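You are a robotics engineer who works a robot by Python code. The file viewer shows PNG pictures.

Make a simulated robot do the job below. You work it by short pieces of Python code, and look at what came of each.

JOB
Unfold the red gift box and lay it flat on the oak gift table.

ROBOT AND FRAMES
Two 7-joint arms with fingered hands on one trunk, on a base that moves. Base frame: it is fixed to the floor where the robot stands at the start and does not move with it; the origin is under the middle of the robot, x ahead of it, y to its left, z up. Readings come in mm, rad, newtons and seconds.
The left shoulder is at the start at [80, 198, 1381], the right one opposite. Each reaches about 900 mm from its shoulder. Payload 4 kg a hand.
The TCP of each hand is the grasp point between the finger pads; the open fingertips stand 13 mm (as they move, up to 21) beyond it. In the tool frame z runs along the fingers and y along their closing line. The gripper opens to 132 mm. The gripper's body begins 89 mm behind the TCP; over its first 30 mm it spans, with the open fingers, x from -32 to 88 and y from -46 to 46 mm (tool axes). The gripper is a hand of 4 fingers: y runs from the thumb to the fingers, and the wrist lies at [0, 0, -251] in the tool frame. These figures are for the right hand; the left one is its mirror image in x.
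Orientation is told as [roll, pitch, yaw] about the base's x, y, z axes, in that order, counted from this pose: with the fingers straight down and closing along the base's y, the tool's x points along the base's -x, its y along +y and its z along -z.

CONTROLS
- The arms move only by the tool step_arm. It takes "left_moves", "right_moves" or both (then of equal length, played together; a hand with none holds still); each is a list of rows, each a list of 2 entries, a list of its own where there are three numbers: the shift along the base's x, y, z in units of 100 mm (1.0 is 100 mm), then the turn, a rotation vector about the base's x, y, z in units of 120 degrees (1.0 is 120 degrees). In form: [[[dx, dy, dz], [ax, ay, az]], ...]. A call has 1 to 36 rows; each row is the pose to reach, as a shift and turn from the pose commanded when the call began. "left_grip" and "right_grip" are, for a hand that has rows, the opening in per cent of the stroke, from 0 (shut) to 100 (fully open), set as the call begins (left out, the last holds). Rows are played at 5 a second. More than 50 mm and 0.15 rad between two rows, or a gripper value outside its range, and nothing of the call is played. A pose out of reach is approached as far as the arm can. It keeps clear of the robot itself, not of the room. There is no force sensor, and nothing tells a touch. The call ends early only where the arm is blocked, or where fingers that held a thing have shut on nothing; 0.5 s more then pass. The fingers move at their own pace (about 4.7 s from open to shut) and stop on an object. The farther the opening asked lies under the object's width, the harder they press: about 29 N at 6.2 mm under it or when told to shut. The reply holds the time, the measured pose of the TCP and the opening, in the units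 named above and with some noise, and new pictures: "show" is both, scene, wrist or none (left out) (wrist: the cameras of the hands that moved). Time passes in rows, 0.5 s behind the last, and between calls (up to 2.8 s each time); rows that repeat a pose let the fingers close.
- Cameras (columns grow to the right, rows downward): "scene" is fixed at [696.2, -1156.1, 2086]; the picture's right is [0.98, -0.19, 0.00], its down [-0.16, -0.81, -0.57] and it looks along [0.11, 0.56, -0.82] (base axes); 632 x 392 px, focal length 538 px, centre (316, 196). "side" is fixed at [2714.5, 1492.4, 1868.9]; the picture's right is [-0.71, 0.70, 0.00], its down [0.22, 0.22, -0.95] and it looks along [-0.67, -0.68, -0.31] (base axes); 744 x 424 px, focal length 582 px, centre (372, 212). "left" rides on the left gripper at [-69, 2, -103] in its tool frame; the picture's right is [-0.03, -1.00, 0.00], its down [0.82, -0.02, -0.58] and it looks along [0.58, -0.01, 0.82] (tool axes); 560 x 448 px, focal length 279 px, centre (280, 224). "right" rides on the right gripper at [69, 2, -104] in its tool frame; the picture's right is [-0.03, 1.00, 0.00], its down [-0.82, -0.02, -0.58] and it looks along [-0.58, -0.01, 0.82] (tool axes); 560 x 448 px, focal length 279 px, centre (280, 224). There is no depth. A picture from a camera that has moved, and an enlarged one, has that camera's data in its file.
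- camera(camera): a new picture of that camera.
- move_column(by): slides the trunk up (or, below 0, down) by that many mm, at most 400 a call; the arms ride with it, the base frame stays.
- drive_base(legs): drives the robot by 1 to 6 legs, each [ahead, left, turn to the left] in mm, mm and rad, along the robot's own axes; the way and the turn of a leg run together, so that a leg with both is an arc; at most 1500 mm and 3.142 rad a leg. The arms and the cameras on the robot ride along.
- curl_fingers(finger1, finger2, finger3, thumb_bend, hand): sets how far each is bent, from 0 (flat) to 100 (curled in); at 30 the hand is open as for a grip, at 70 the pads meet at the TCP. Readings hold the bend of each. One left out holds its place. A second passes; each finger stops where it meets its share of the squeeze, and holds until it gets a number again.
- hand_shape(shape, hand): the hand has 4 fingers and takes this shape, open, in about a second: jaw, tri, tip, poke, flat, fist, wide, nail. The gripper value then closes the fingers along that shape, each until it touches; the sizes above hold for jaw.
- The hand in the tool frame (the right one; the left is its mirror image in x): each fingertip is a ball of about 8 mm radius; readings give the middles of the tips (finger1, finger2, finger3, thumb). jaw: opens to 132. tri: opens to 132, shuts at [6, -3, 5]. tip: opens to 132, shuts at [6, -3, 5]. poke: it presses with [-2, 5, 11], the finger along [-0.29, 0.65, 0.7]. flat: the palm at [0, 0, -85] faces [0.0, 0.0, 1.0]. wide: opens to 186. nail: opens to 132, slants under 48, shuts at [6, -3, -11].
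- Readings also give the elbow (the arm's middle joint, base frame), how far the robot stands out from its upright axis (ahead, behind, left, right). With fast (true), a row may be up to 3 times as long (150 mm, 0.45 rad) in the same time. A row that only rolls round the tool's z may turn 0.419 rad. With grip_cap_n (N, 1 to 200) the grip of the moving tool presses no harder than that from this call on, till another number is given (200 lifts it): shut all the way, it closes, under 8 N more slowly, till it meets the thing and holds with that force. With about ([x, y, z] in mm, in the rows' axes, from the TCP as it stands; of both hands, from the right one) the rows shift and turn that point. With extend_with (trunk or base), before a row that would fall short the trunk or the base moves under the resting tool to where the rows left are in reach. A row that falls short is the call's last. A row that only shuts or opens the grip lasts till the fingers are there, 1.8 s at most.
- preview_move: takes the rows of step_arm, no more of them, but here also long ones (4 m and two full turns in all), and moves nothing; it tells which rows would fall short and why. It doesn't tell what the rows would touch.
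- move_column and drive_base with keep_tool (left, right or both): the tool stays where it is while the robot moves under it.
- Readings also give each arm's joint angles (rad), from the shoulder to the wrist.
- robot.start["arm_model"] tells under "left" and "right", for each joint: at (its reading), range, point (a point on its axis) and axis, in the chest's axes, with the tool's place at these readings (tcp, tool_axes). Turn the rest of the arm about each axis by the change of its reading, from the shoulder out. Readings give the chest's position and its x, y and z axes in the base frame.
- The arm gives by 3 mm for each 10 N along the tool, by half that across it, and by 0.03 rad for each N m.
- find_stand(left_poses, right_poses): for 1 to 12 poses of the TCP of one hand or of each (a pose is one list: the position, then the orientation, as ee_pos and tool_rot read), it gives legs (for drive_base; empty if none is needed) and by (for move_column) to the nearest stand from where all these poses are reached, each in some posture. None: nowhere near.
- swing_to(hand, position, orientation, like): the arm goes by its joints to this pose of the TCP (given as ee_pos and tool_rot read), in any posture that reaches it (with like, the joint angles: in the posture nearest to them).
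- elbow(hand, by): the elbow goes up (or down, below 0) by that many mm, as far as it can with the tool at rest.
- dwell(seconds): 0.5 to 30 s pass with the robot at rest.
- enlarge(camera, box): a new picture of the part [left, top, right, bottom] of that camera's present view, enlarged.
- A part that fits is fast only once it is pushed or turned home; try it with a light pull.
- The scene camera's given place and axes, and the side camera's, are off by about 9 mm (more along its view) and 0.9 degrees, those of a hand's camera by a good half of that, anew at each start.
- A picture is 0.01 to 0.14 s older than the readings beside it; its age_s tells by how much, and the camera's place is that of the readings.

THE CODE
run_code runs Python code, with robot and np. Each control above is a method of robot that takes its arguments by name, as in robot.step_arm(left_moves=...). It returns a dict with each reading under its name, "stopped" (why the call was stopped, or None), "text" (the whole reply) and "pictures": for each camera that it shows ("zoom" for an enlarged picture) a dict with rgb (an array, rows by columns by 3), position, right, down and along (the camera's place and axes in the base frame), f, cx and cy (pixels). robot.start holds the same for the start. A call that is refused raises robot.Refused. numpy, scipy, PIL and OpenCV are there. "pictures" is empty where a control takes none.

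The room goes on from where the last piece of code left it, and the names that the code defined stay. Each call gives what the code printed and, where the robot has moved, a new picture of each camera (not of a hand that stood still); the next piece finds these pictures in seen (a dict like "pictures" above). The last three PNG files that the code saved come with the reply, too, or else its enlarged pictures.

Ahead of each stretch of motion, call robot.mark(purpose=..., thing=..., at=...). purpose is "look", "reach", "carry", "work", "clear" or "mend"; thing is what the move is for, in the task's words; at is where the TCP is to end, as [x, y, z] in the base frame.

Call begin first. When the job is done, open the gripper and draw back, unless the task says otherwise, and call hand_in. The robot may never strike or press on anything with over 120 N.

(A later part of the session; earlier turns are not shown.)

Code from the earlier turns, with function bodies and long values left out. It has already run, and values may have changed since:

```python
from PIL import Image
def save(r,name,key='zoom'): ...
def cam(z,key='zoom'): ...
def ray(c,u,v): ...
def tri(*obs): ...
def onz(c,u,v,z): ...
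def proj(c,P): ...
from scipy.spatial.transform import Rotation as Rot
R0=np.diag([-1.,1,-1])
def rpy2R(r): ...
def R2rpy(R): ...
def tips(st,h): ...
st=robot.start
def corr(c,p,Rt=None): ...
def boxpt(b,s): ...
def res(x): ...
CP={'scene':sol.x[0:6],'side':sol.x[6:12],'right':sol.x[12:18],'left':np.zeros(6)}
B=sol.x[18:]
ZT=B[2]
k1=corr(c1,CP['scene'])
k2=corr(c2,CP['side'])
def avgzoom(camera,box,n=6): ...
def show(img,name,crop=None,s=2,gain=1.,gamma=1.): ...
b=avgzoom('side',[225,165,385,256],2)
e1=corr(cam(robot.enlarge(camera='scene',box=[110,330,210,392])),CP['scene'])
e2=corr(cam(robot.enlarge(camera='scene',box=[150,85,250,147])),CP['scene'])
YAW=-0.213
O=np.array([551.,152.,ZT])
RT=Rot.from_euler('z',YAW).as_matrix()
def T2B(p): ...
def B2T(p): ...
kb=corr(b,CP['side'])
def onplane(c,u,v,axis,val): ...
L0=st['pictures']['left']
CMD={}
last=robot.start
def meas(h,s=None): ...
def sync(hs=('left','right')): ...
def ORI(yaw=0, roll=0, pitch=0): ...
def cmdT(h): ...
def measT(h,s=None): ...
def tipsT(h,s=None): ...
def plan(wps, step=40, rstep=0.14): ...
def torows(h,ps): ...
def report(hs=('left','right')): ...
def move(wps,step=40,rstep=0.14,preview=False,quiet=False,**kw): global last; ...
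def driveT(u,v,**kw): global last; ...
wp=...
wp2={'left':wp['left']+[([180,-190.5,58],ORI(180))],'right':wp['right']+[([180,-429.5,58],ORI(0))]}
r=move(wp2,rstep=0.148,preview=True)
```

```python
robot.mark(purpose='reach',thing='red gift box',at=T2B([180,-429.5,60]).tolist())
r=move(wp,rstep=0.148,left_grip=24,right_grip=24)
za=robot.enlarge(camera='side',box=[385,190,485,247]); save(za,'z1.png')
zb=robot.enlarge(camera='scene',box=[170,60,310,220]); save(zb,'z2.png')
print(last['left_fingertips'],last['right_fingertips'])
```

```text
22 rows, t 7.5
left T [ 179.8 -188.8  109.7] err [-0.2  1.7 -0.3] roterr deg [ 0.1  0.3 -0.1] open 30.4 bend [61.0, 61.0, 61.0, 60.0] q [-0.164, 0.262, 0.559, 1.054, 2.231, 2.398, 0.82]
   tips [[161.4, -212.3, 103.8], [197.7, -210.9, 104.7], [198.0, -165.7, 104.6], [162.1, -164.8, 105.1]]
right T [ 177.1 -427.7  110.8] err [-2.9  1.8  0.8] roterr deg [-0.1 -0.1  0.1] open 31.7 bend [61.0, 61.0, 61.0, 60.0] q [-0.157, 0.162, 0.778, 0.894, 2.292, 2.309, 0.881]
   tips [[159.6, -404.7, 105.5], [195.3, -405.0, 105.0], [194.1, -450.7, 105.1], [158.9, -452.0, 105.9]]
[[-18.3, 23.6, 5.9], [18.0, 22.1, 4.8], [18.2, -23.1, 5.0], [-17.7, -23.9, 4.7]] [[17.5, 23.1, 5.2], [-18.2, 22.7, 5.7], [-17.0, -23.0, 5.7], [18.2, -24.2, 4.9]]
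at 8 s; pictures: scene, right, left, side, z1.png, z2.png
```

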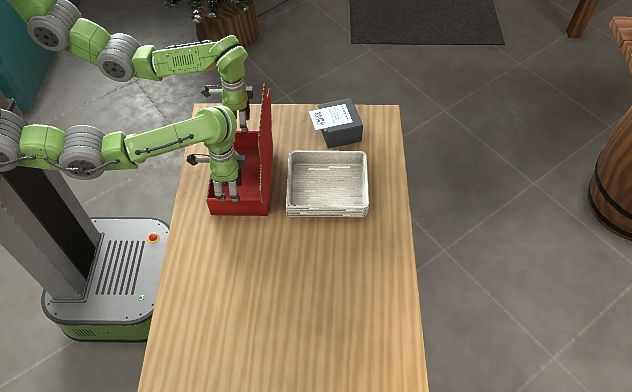

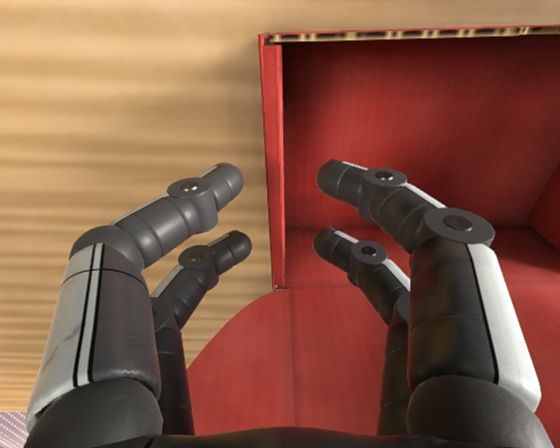

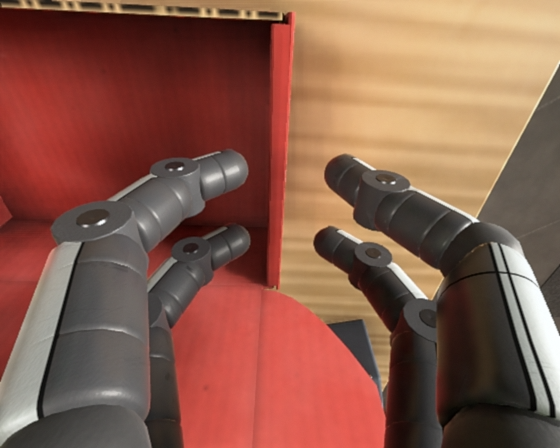

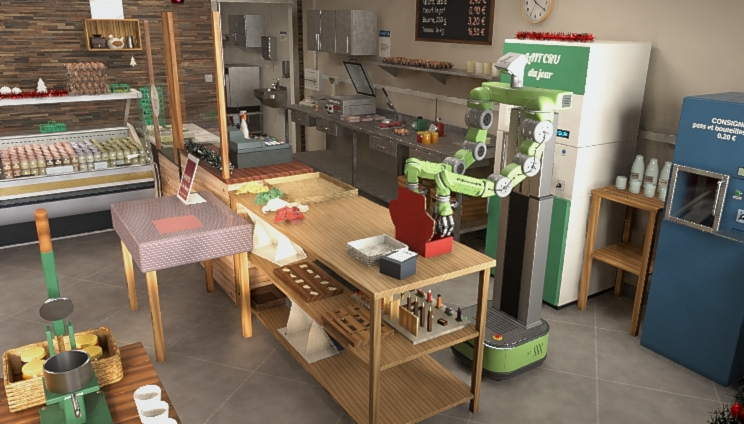

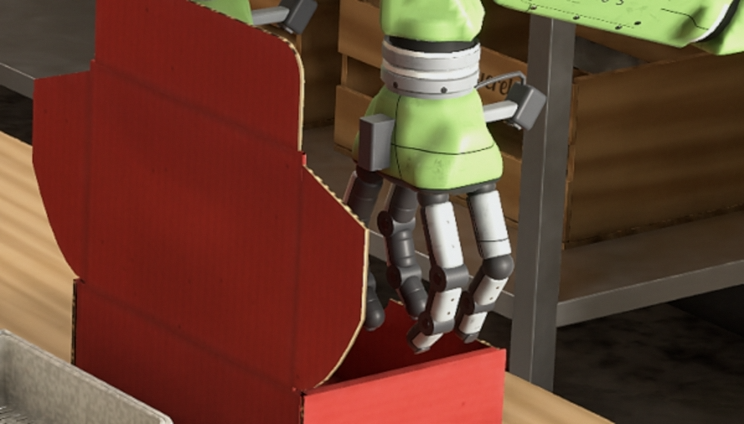

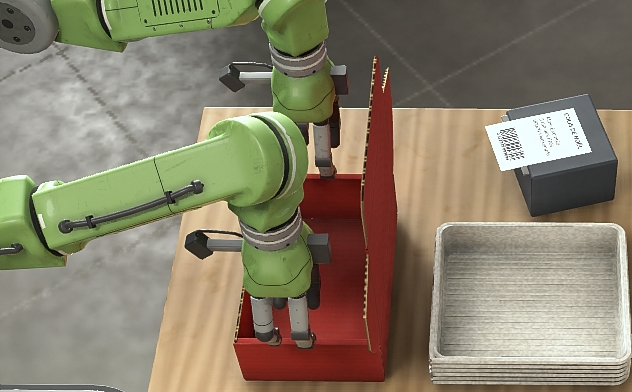

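```python
zr=robot.enlarge(camera='right',box=[130,20,430,300]); zl=robot.enlarge(camera='left',box=[130,0,430,300])
show(cam(zr)['rgb'],'z1.png',s=2);show(cam(zl)['rgb'],'z2.png',s=2)
zq=robot.enlarge(camera='right',box=[230,15,330,95]); zq2=robot.enlarge(camera='left',box=[230,0,330,80])
Image.fromarray(np.hstack([cam(zq)['rgb'],cam(zq2)['rgb']])).save('z3.png')
print(zr.keys())
for z in (zr,zl,zq,zq2): print(cam(z)['position'],cam(z)['f'],cam(z)['cx'],cam(z)['cy'])
def wc(c,h,s=None): return corr(c,CP[h],meas(h,s)[1])
R_=wc(seen['right'],'right');L_=wc(seen['left'],'left')
for uv in [(258,33),(283,44),(273,288),(287,287)]: print('R',B2T(onz(R_,*uv,ZT+73.6)))
for uv in [(295,13),(271,24),(278,288),(267,287)]: print('L',B2T(onz(L_,*uv,ZT+73.6)))
print(proj(wc(cam(zr),'right'),tips(last,'right'))*2,proj(wc(cam(zl),'left'),tips(last,'left'))*2)
for i in range(3):
    q=robot.camera(camera='right'); print(q.get('right_ee_pos'),q['pictures']['right']['position'])
```

```text
dict_keys(['stopped', 'text', '1.60 times; it has an f, cx and cy of its own', 'pictures'])
[ 567.2 -287.  1037.9] 446.6 280.0 326.4
[ 619.7  -58.1 1038.4] 416.8 280.0 334.5
[ 567.2 -287.  1037.9] 1563.0 280.0 1170.4
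[ 619.7  -58.1 1038.4] 1563.0 280.0 1254.4
R [ 109.4 -435.4   73.6]
R [ 113.5 -425.1   73.6]
R [ 265.3 -435.2   73.6]
R [ 264.4 -424.8   73.6]
L [ 106.4 -184.3   73.6]
L [ 110.2 -194.    73.6]
L [ 268.2 -188.3   73.6]
L [ 267.3 -196.4   73.6]
[[730.6 496. ]
 [708.1 703.4]
 [416.7 703.2]
 [375.9 500.3]] [[399.  505.8]
 [426.  710.6]
 [695.6 715.7]
 [731.1 520.5]]
None [ 567.2 -287.  1037.9]
None [ 567.2 -287.  1037.9]
None [ 567.2 -287.  1037.9]
at 8 s; pictures: z1.png, z2.png, z3.png
```

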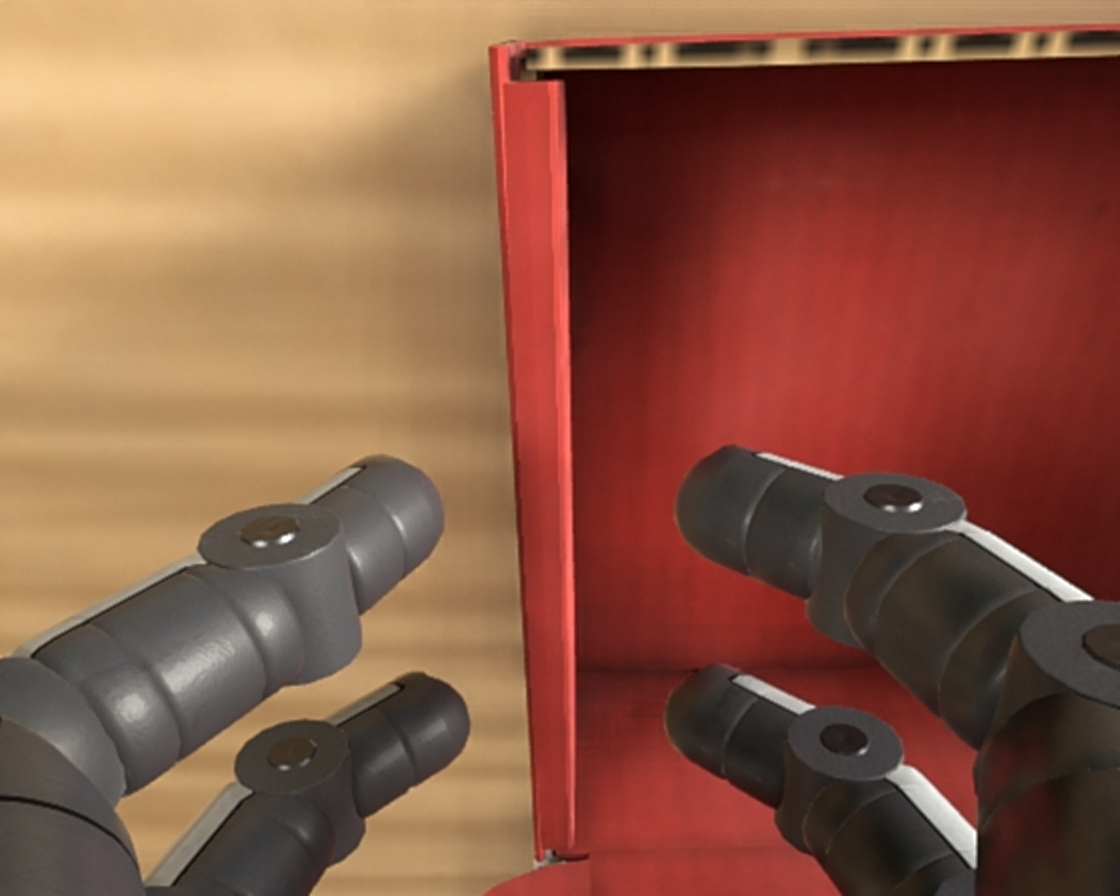

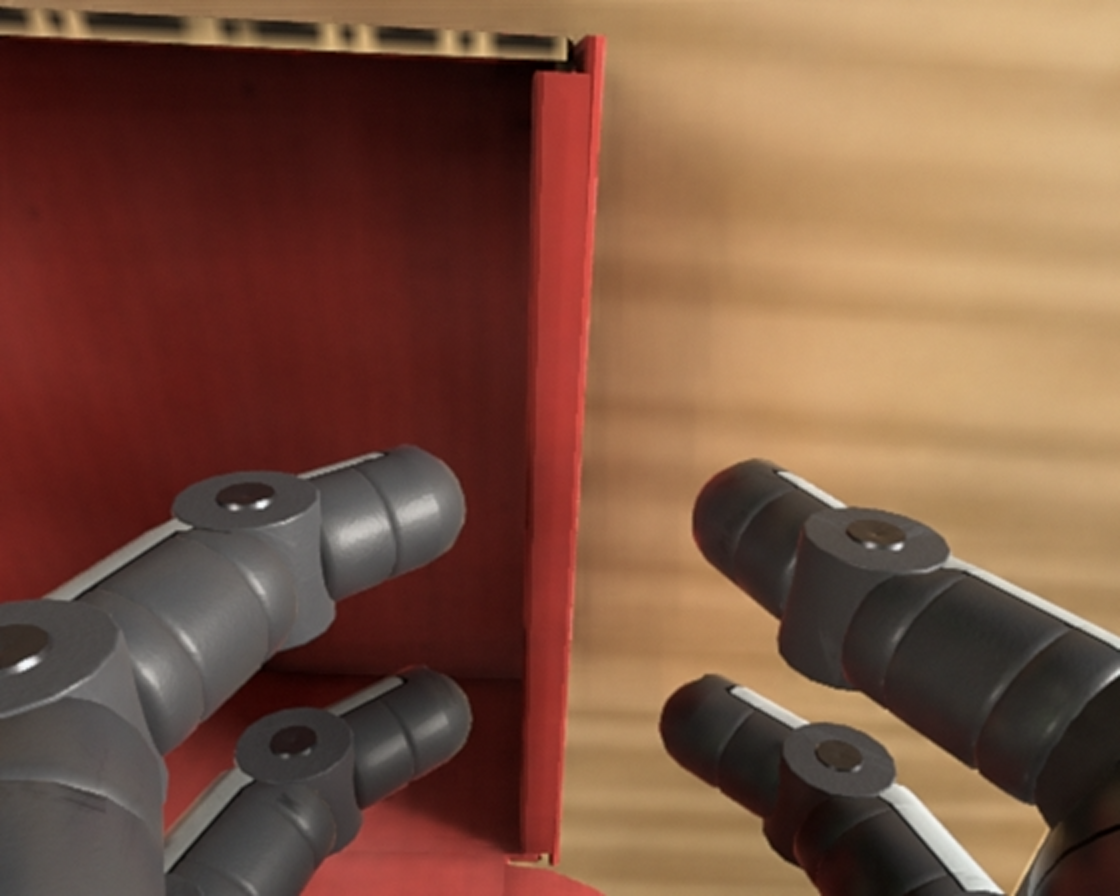

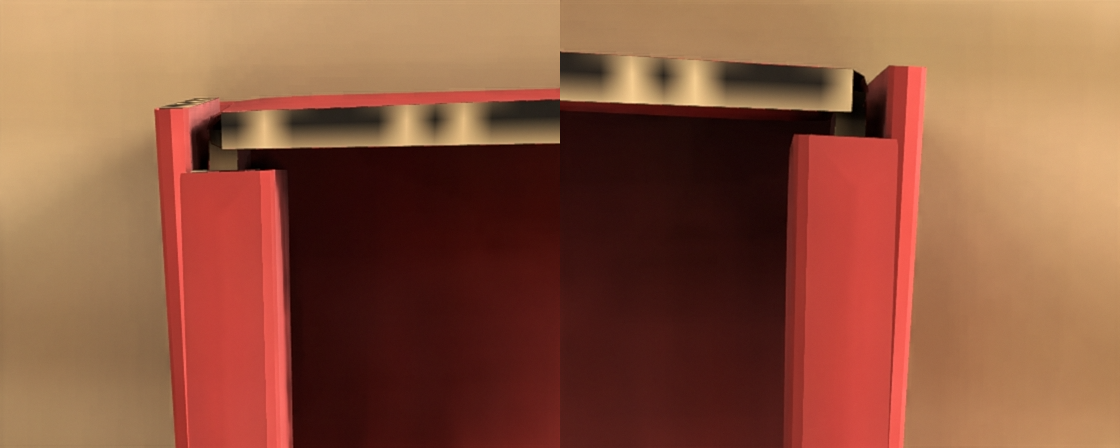

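```python
r=move({'left':[([185,-191.5,60],ORI(180))],'right':[([186,-431,60],ORI(0))]},step=18)
pl,Rl=cmdT('left');pr,Rr=cmdT('right')
r=move({'left':[(pl,Rl)],'right':[(pr,Rr)]},left_grip=0,right_grip=0,grip_cap_n=14)
def wz(box=[180,110,380,270],name='z1.png'):
    a=robot.enlarge(camera='right',box=box);b=robot.enlarge(camera='left',box=[560-box[2],box[1],560-box[0],box[3]])
    Image.fromarray(np.hstack([cam(a)['rgb'],cam(b)['rgb']])).save(name); return wc(cam(a),'right'),wc(cam(b),'left')
_=wz()
```

```text
3 rows, t 8.6
left T [ 183.2 -190.1   60. ] err [-1.8  1.4 -0. ] roterr deg [ 0.1  0.5 -0.1] open 30.4 bend [61.0, 61.0, 61.0, 60.0] q [-0.166, 0.321, 0.398, 1.028, 2.374, 2.182, 0.965]
   tips [[164.8, -213.6, 54.2], [201.1, -212.2, 55.0], [201.4, -167.0, 54.8], [165.5, -166.1, 55.5]]
right T [ 183.1 -430.7   60.2] err [-2.9  0.3  0.2] roterr deg [-0.1  0.1  0.1] open 31.7 bend [61.0, 61.0, 61.0, 60.0] q [-0.15, 0.227, 0.607, 0.876, 2.416, 2.112, 0.997]
   tips [[165.6, -407.7, 54.9], [201.3, -408.0, 54.4], [200.1, -453.7, 54.5], [164.9, -455.0, 55.3]]
1 rows, t 10.4
left T [ 183.4 -190.1   59.8] err [-1.6  1.4 -0.2] roterr deg [ 0.2  0.3 -0. ] open 5.8 bend [69.0, 69.0, 69.0, 68.0] q [-0.166, 0.321, 0.398, 1.028, 2.375, 2.178, 0.969]
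   tips [[165.5, -200.2, 53.9], [202.2, -200.1, 54.5], [201.2, -180.3, 54.8], [165.8, -180.7, 55.3]]
right T [ 183.2 -430.6   59.8] err [-2.8  0.4 -0.2] roterr deg [-0.1 -0.1  0.2] open 6.5 bend [69.0, 69.0, 69.0, 68.0] q [-0.15, 0.229, 0.606, 0.876, 2.417, 2.108, 0.998]
   tips [[164.8, -420.1, 54.7], [201.3, -420.8, 54.3], [201.2, -440.8, 55.1], [165.4, -440.6, 55.0]]
at 10 s; pictures: scene, right, left, side, z1.png
```

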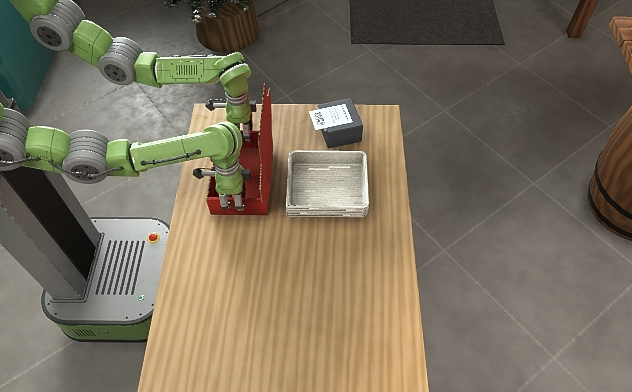

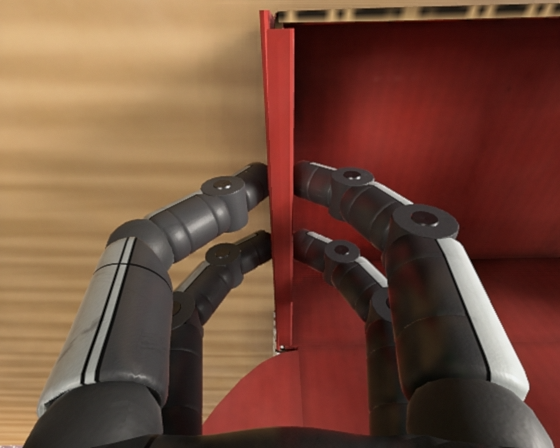

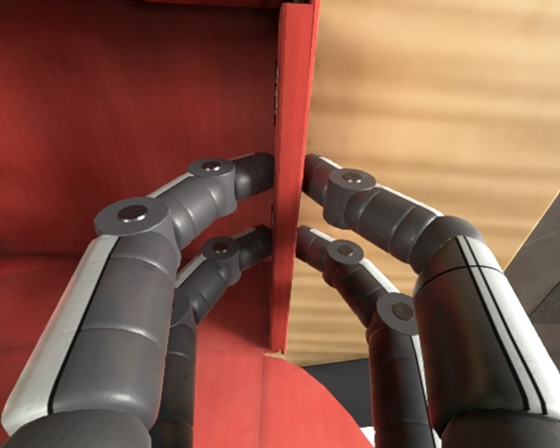

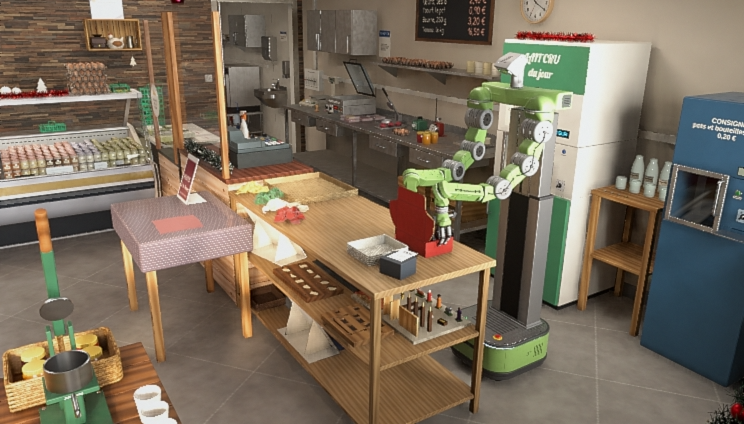

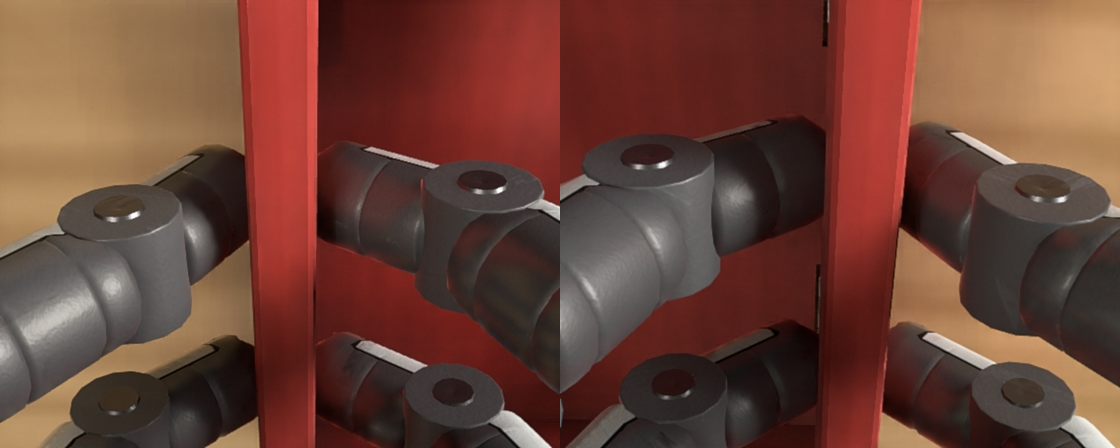

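```python
robot.mark(purpose='carry',thing='red gift box',at=T2B([186,-801,60]).tolist())
r=move({'left':[(pl+[0,0,20],Rl)],'right':[(pr+[0,0,20],Rr)]},step=10)
za=robot.enlarge(camera='side',box=[380,205,480,262]); save(za,'z1.png')
if not r['stopped'] and last['left_opening']>3 and last['right_opening']>3:
    r=driveT(-388,-678); report()
```

```text
2 rows, t 11.2
left T [ 182.8 -190.1   78.8] err [-2.2  1.4 -1.2] roterr deg [0.2 0.3 0.2] open 6.0 bend [69.0, 69.0, 69.0, 68.0] q [-0.166, 0.302, 0.45, 1.045, 2.325, 2.26, 0.92]
   tips [[164.9, -200.2, 72.9], [201.6, -200.0, 73.5], [200.5, -180.2, 73.8], [165.0, -180.4, 75.0]]
right T [ 185.  -429.6   80.7] err [-1.   1.4  0.7] roterr deg [-0.1 -0.1  0.2] open 6.4 bend [69.0, 69.0, 69.0, 68.0] q [-0.15, 0.22, 0.656, 0.88, 2.374, 2.183, 0.953]
   tips [[166.7, -419.1, 75.6], [203.2, -419.8, 75.2], [203.0, -439.8, 76.0], [167.2, -439.6, 75.9]]
leg [2.332146783489251, -370.69045372883227, -0.0040000000000000036] now [-382.4 -684.3    0. ] -0.216 None
left T [ 187.4 -565.4   78. ] err [0. 0. 0.] roterr deg [0. 0. 0.] open 6.0 bend [69.0, 69.0, 69.0, 68.0] q [-0.166, 0.305, 0.447, 1.042, 2.325, 2.258, 0.92]
   tips [[169.5, -575.3, 72.1], [206.2, -575.5, 72.8], [205.3, -555.6, 73.0], [169.7, -555.5, 74.2]]
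right T [ 189.  -805.    80.8] err [0. 0. 0.] roterr deg [0. 0. 0.] open 6.4 bend [69.0, 69.0, 69.0, 68.0] q [-0.15, 0.22, 0.656, 0.88, 2.372, 2.183, 0.955]
   tips [[170.8, -794.4, 75.7], [207.3, -795.3, 75.3], [207.0, -815.3, 76.1], [171.2, -814.9, 76.0]]
at 14 s; pictures: scene, right, left, side, z1.png
```

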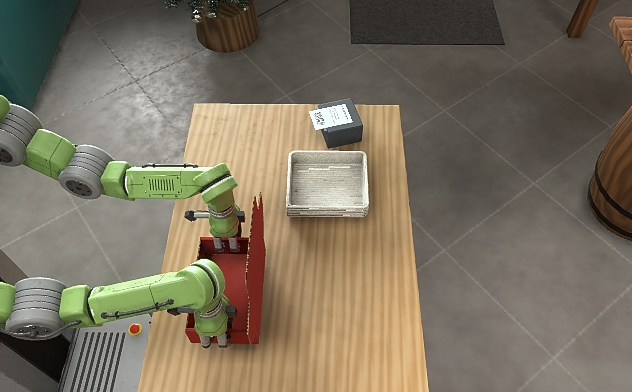

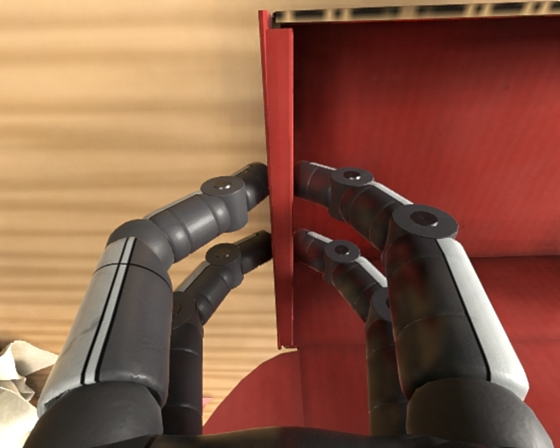

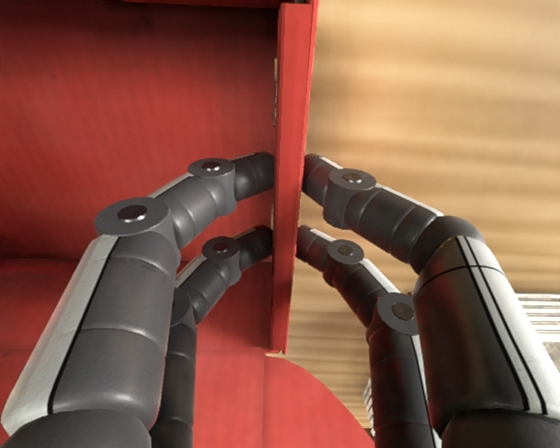

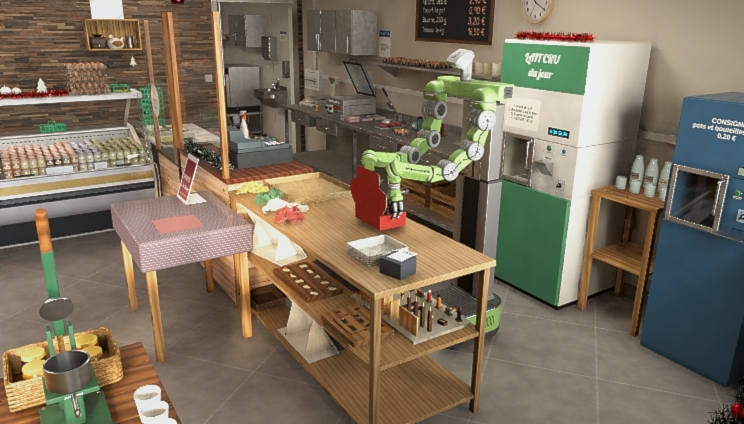

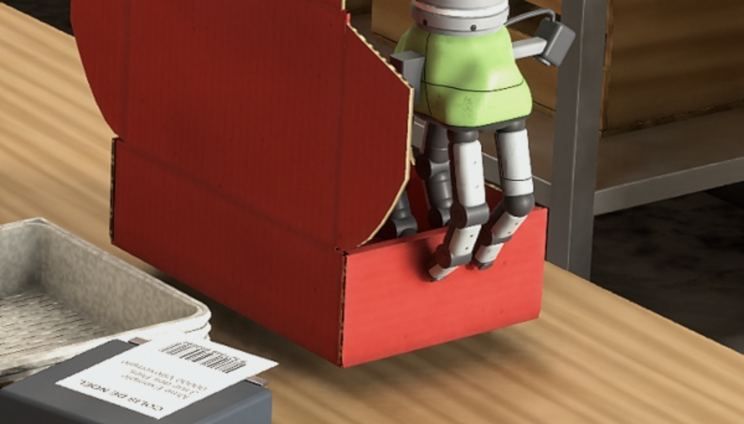

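```python
pl,Rl=cmdT('left');pr,Rr=cmdT('right')
pl=pl+[0,0,-20];pr=pr+[0,0,-20]
r=move({'left':[(pl,Rl)],'right':[(pr,Rr)]},step=10)
s0=robot.enlarge(camera='scene',box=[175,222,275,284])
def RX(a): return Rot.from_euler('x',a,degrees=True).as_matrix()
def RY(a): return Rot.from_euler('y',a,degrees=True).as_matrix()
def RZ(a): return Rot.from_euler('z',a,degrees=True).as_matrix()
def about(p,R,Q,off=(0,0,5),d=(0,0,0)):
    c=p+R@np.array(off,float); R2=Q@R
    return (c+np.array(d,float)-R2@np.array(off,float),R2)
def rollwp(a): return {'left':[about(pl,Rl,RX(-a),d=(0,0,a*0.06))],'right':[about(pr,Rr,RX(a),d=(0,0,a*0.06))]}
move(rollwp(35),preview=True)
robot.mark(purpose='work',thing='red gift box',at=T2B(rollwp(20)['right'][0][0]).tolist())
r=move(rollwp(20),rstep=0.06)
s1=robot.enlarge(camera='scene',box=[175,222,275,284])
Image.fromarray(np.hstack([cam(s0)['rgb'],cam(s1)['rgb']])).save('z2.png')
_=wz([160,0,400,192])
```

```text
2 rows, t 14.8
left T [ 188.  -566.8   57.5] err [ 0.5 -1.4 -0.5] roterr deg [ 0.1 -0.  -0.1] open 6.2 bend [69.0, 69.0, 69.0, 68.0] q [-0.166, 0.326, 0.389, 1.025, 2.381, 2.169, 0.974]
   tips [[170.4, -575.7, 52.1], [205.6, -574.9, 52.6], [205.8, -557.1, 52.5], [170.2, -556.9, 53.7]]
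right T [ 186.7 -805.9   61.8] err [-2.4 -0.8  1. ] roterr deg [-0.  -0.  -0.1] open 6.4 bend [69.0, 69.0, 69.0, 68.0] q [-0.154, 0.23, 0.604, 0.878, 2.41, 2.117, 0.998]
   tips [[168.4, -795.2, 56.7], [204.9, -796.1, 56.3], [204.6, -816.1, 57.1], [168.8, -815.7, 57.0]]
5 rows left hand would fall short: row 5 (row 5: joint 5 at its end (1 is at the shoulder); short by 1.0 mm and 0.14 rad; another posture of the arm reaches the last pose; with extend_with the robot looks for a place from which the rows are in reach)
right hand would fall short: row 5 (row 5: joint 5 at its end (1 is at the shoulder); short by 1.0 mm and 0.14 rad; another posture of the arm reaches the last pose; with extend_with the robot looks for a place from which the rows are in reach)
left fingertips at the last pose, as now bent (base frame): [[595.0, -444.0, 884.0], [630.0, -452.0, 884.0], [633.0, -437.0, 873.0], [598.0, -429.0, 874.0]]
right fingertips at the last pose, as now bent (base f
6 rows, t 16.4
left T [ 189.2 -564.    59. ] err [ 1.8 -0.4  0.1] roterr deg [ 0.3 -0.3  0. ] open 7.0 bend [68.0, 68.0, 70.0, 68.0] q [0.012, 0.311, 0.351, 1.065, 2.752, 2.129, 0.873]
   tips [[170.7, -576.3, 56.3], [207.6, -576.4, 57.7], [206.9, -557.2, 52.3], [171.6, -556.9, 53.0]]
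right T [ 188.7 -808.    62.2] err [-0.4 -1.2  0.5] roterr deg [-0.3  0.1  0.1] open 7.0 bend [68.0, 68.0, 70.0, 68.0] q [0.023, 0.236, 0.55, 0.904, 2.773, 2.086, 0.876]
   tips [[170.3, -795.2, 59.8], [206.8, -795.8, 59.9], [207.7, -815.1, 54.6], [170.6, -814.9, 55.7]]
at 16 s; pictures: scene, right, left, side, z2.png, z1.png
```

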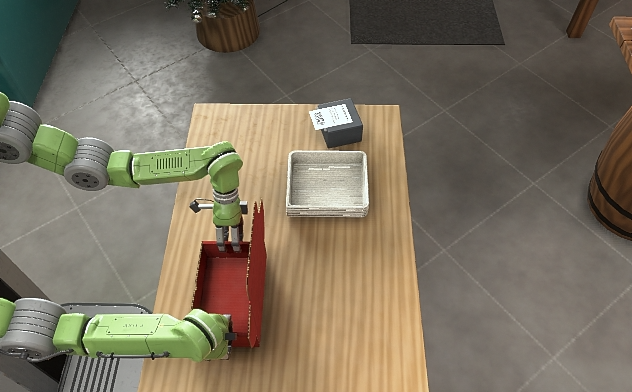

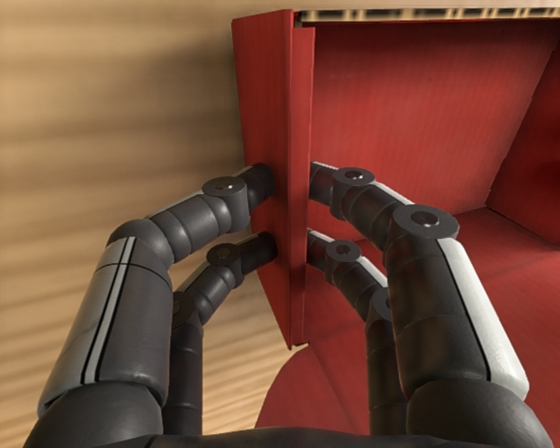

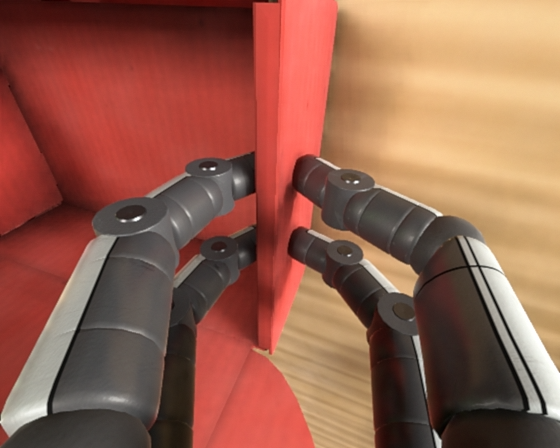

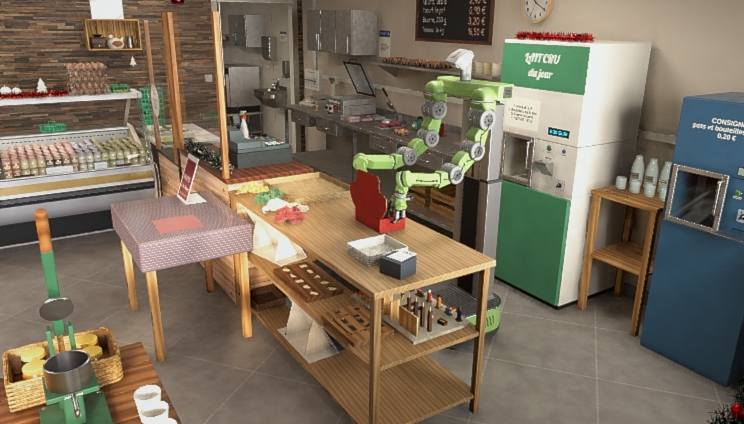

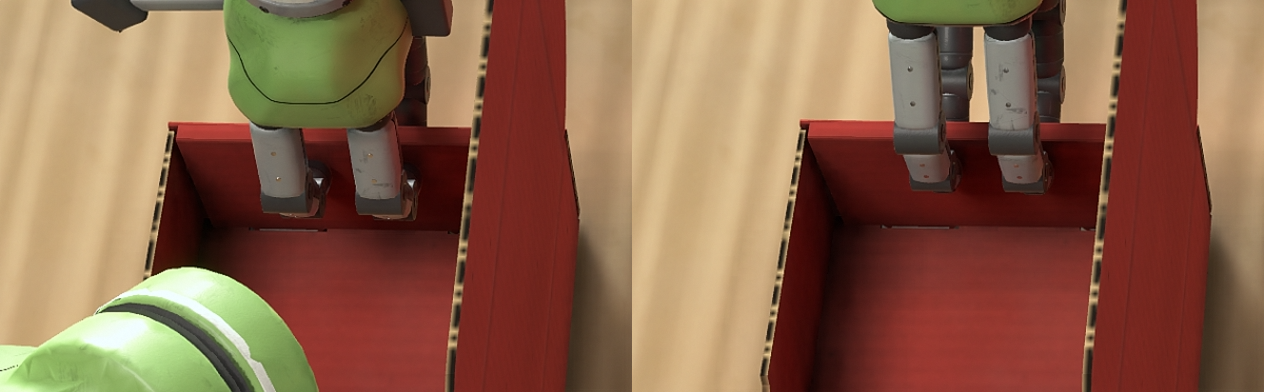

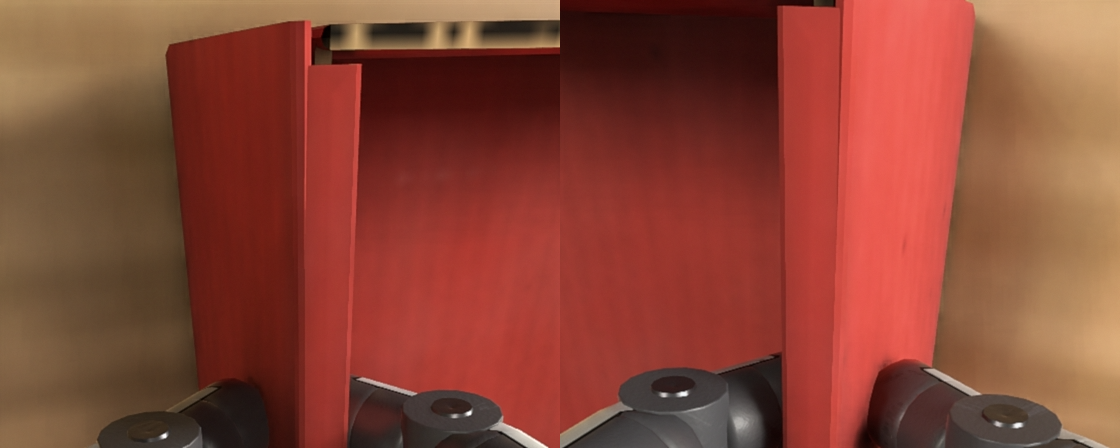

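```python
a,b=wz([460,90,560,230],'z1.png')
A=np.vstack([cam(s0)['rgb'][105:250,150:480],cam(s1)['rgb'][105:250,150:480]])
show(A,'z2.png',s=4,gain=1.5,gamma=.8)
za=robot.enlarge(camera='side',box=[365,205,425,239]); save(za,'z3.png')
```

```text
at 16 s; pictures: z1.png, z2.png, z3.png
```

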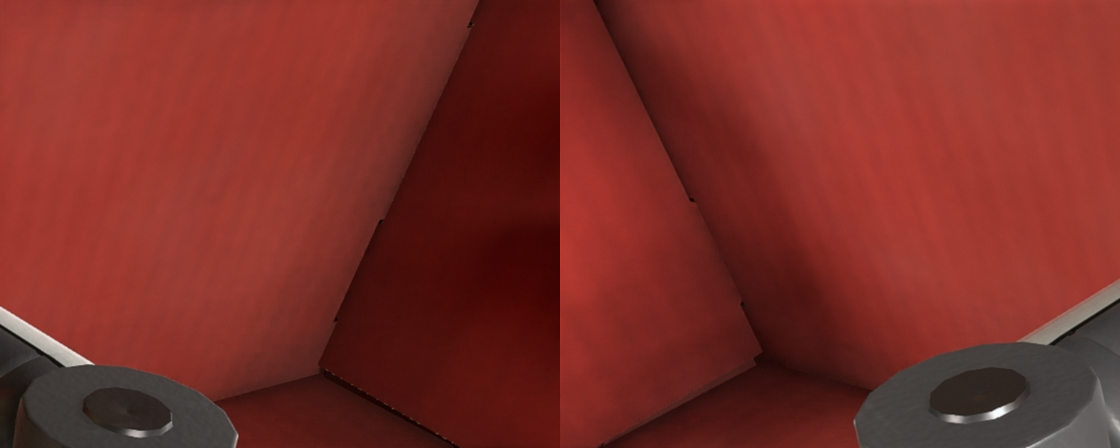

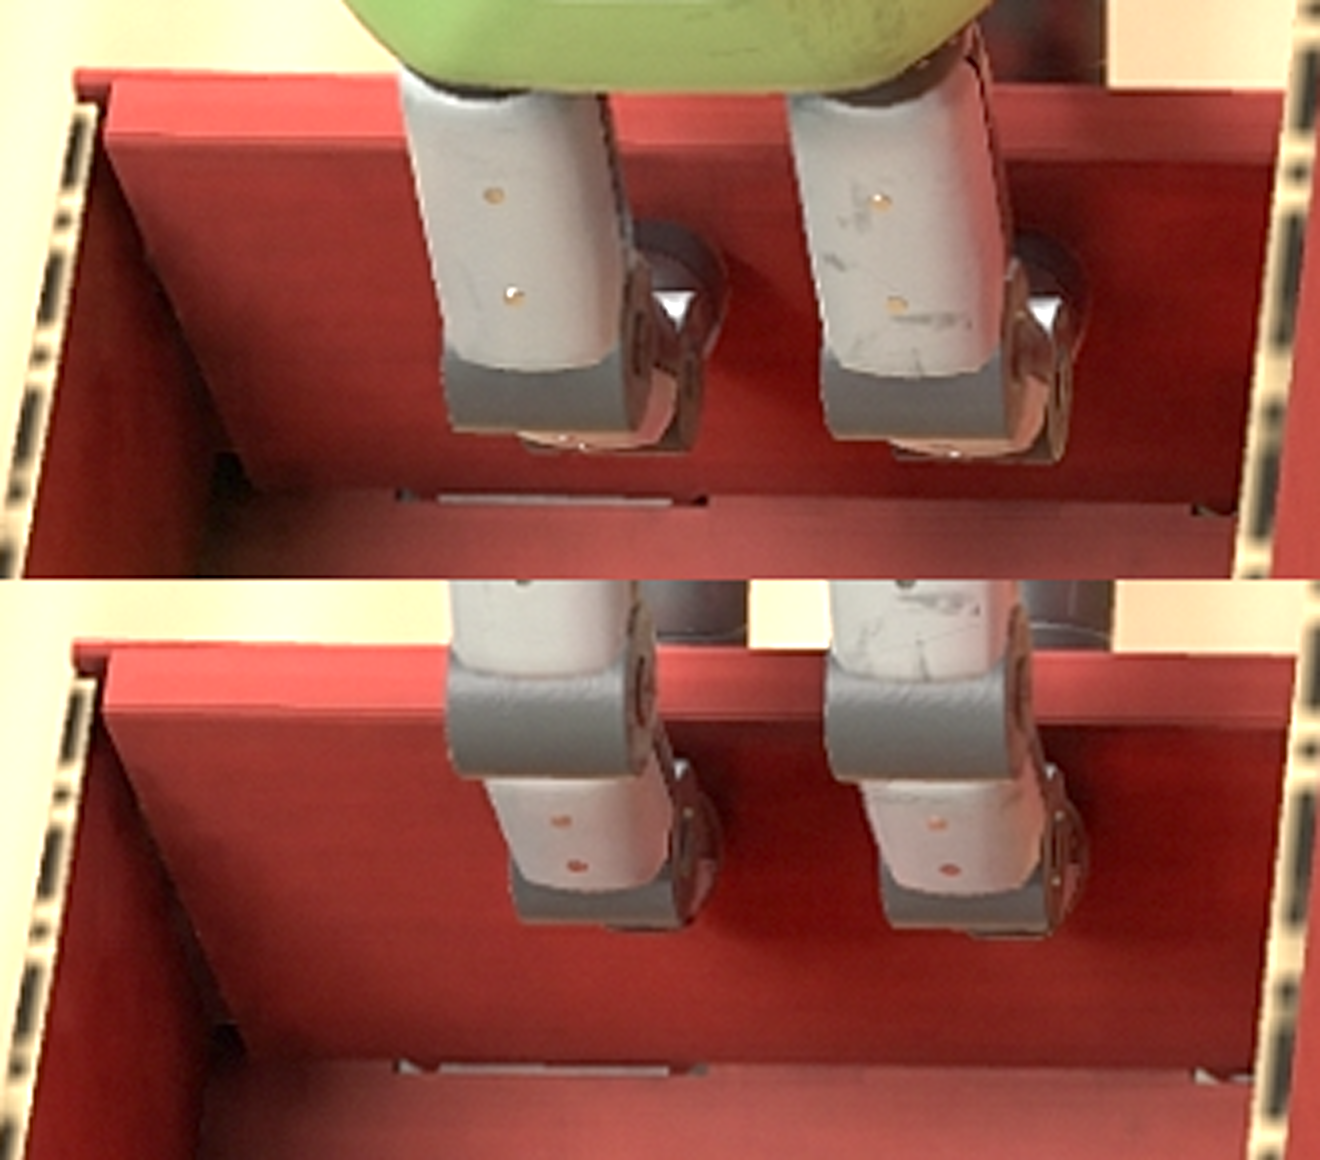

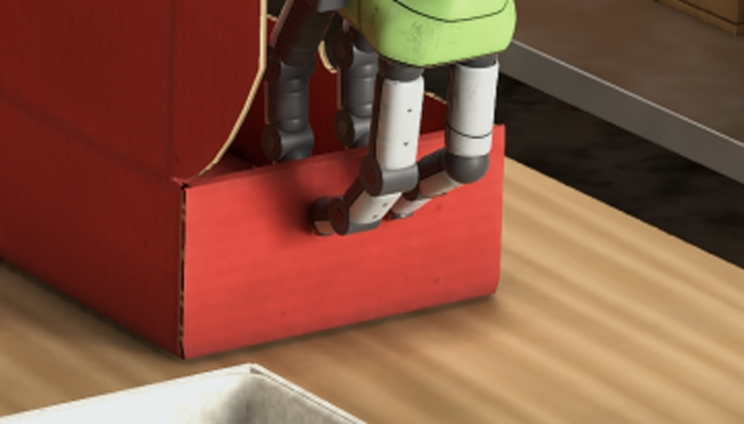

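```python
a=avgzoom('right',[470,150,540,206],4);b=avgzoom('left',[20,145,90,201],4)
show(a['rgb'],'z1.png',s=2,gain=1.6,gamma=.6);show(b['rgb'],'z2.png',s=2,gain=1.3,gamma=.8)
c=avgzoom('scene',[205,250,245,275],4);show(c['rgb'],'z3.png',s=2,gain=1.6,gamma=.7)
```

```text
at 16 s; pictures: z1.png, z2.png, z3.png
```

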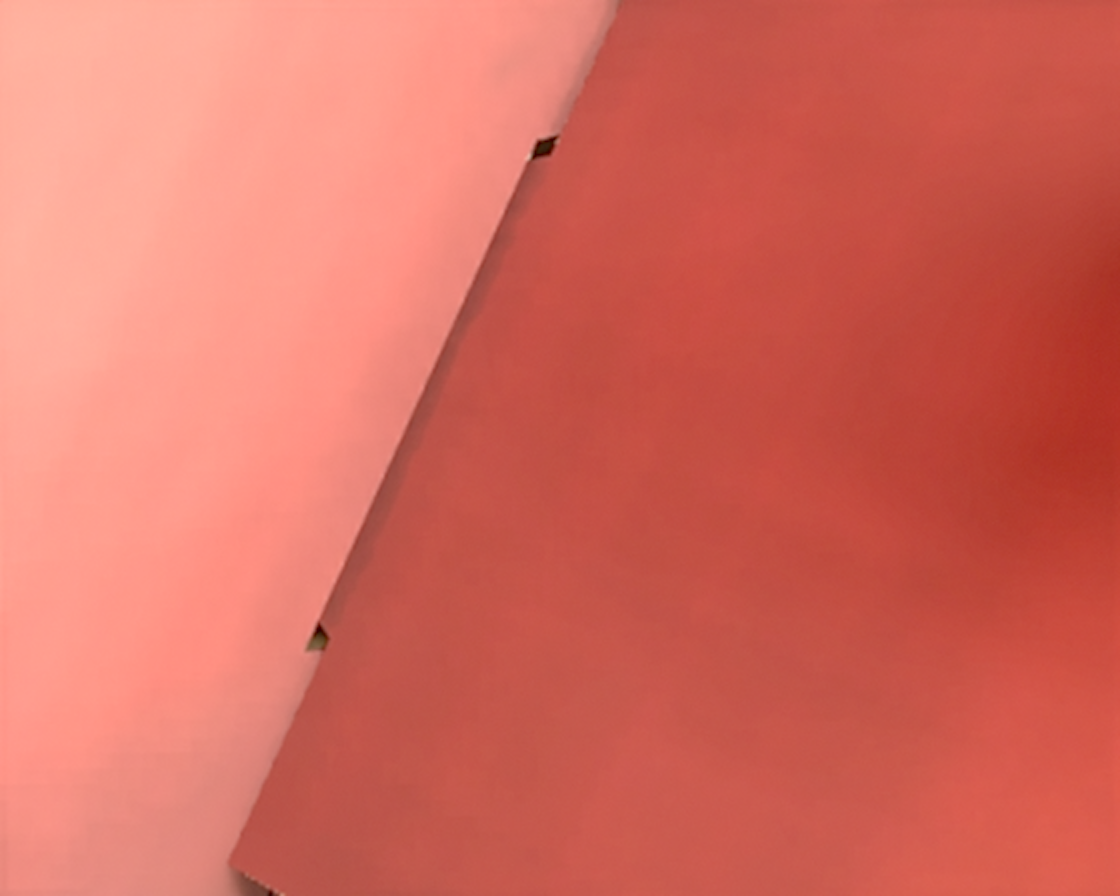

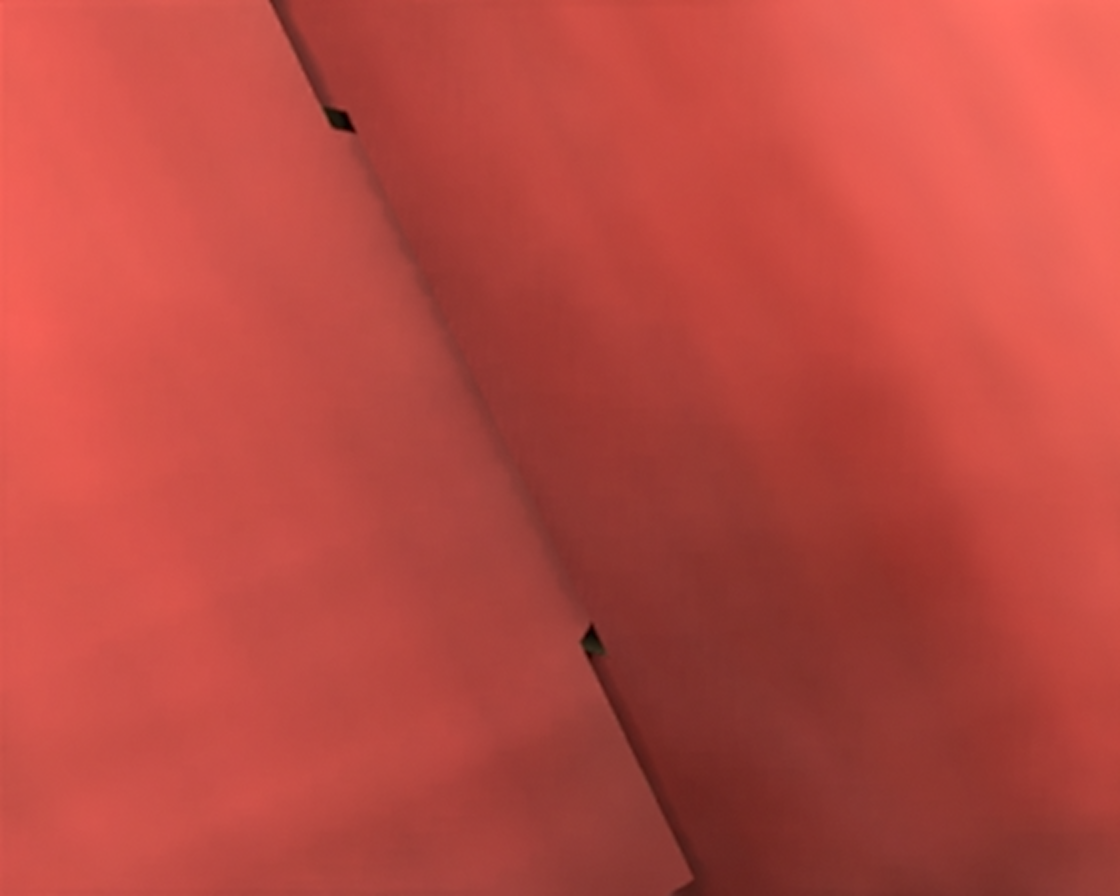

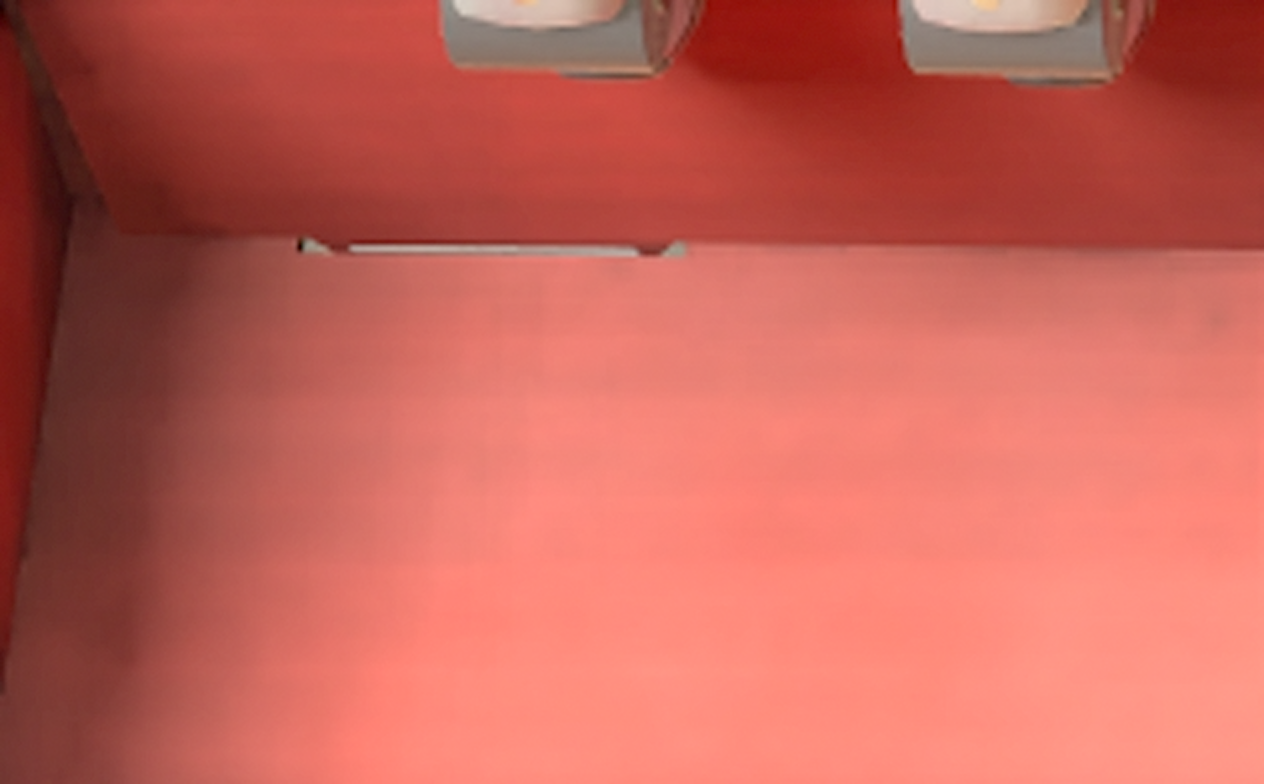

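```python
print(last['left_fingertips'])
robot.mark(purpose='work',thing='red gift box',at=CMD['left'][0].tolist())
last=robot.curl_fingers(finger1=85,finger2=85,hand='left')
print(last['text'])
report(['left'])
s2=robot.enlarge(camera='scene',box=[175,222,275,284])
A=np.vstack([cam(s1)['rgb'][105:250,150:480],cam(s2)['rgb'][105:250,150:480]])
show(A,'z2.png',s=4,gain=1.5,gamma=.8)
a=avgzoom('right',[470,150,540,206],2);show(a['rgb'],'z1.png',s=1,gain=1.6,gamma=.6)
```

```text
[[-18.4, 10.8, 6.6], [18.5, 11.1, 5.3], [17.6, -8.8, 4.0], [-17.7, -8.6, 3.2]]
time_s: 17.5
left_ee_pos: [616.9, -438.9, 883.0]
left_tool_rot: [0.347, 0.0, 2.922]
left_opening: 6.7
left_shape: fingers
left_bend: [65.0, 65.0, 71.0, 69.0]
left_fingertips: [[-18.1, 14.9, 7.0], [18.1, 15.0, 6.8], [18.4, -6.7, 2.6], [-18.1, -6.5, 3.0]]
left_joint angles: [0.016, 0.311, 0.351, 1.063, 2.756, 2.131, 0.867]
left_elbow: [330.8, -294.9, 1111.7]
right_ee_pos: [564.1, -680.2, 885.2]
right_tool_rot: [0.335, 0.0, -0.214]
right_opening: 7.1
right_shape: jaw
right_bend: [68.0, 68.0, 70.0, 68.0]
right_fingertips: [[18.4, 11.3, 6.5], [-18.1, 10.7, 6.2], [-19.0, -9.2, 4.8], [18.1, -8.7, 3.8]]
right_joint angles: [0.024, 0.236, 0.55, 0.904, 2.772, 2.084, 0.876]
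right_elbow: [245.1, -686.3, 1123.3]
trunk travel left (down, up): [-790.0, 50.0]
robot x, y, heading: [32.6, -436.2, -0.216]
stands out: [634.0, 275.0, 275.0, 275.0]
chest position: [34.5, -433.1, 1381.5]
chest axes: [[0.977, -0.2133, -0.003], [0.2133, 0.977, 0.0001], [0.0029, -0.0007, 1.0]]
left T [ 189.3 -563.6   59.4] err [1.9 0.  0.5] roterr deg [ 0.1 -0.2  0. ] open 6.7 bend [65.0, 65.0, 71.0, 69.0] q [0.016, 0.311, 0.351, 1.063, 2.756, 2.131, 0.867]
   tips [[171.1, -579.9, 57.8], [207.3, -580.2, 58.1], [207.8, -558.3, 54.6], [171.3, -558.4, 54.3]]
at 18 s; pictures: scene, side, z2.png, z1.png
```

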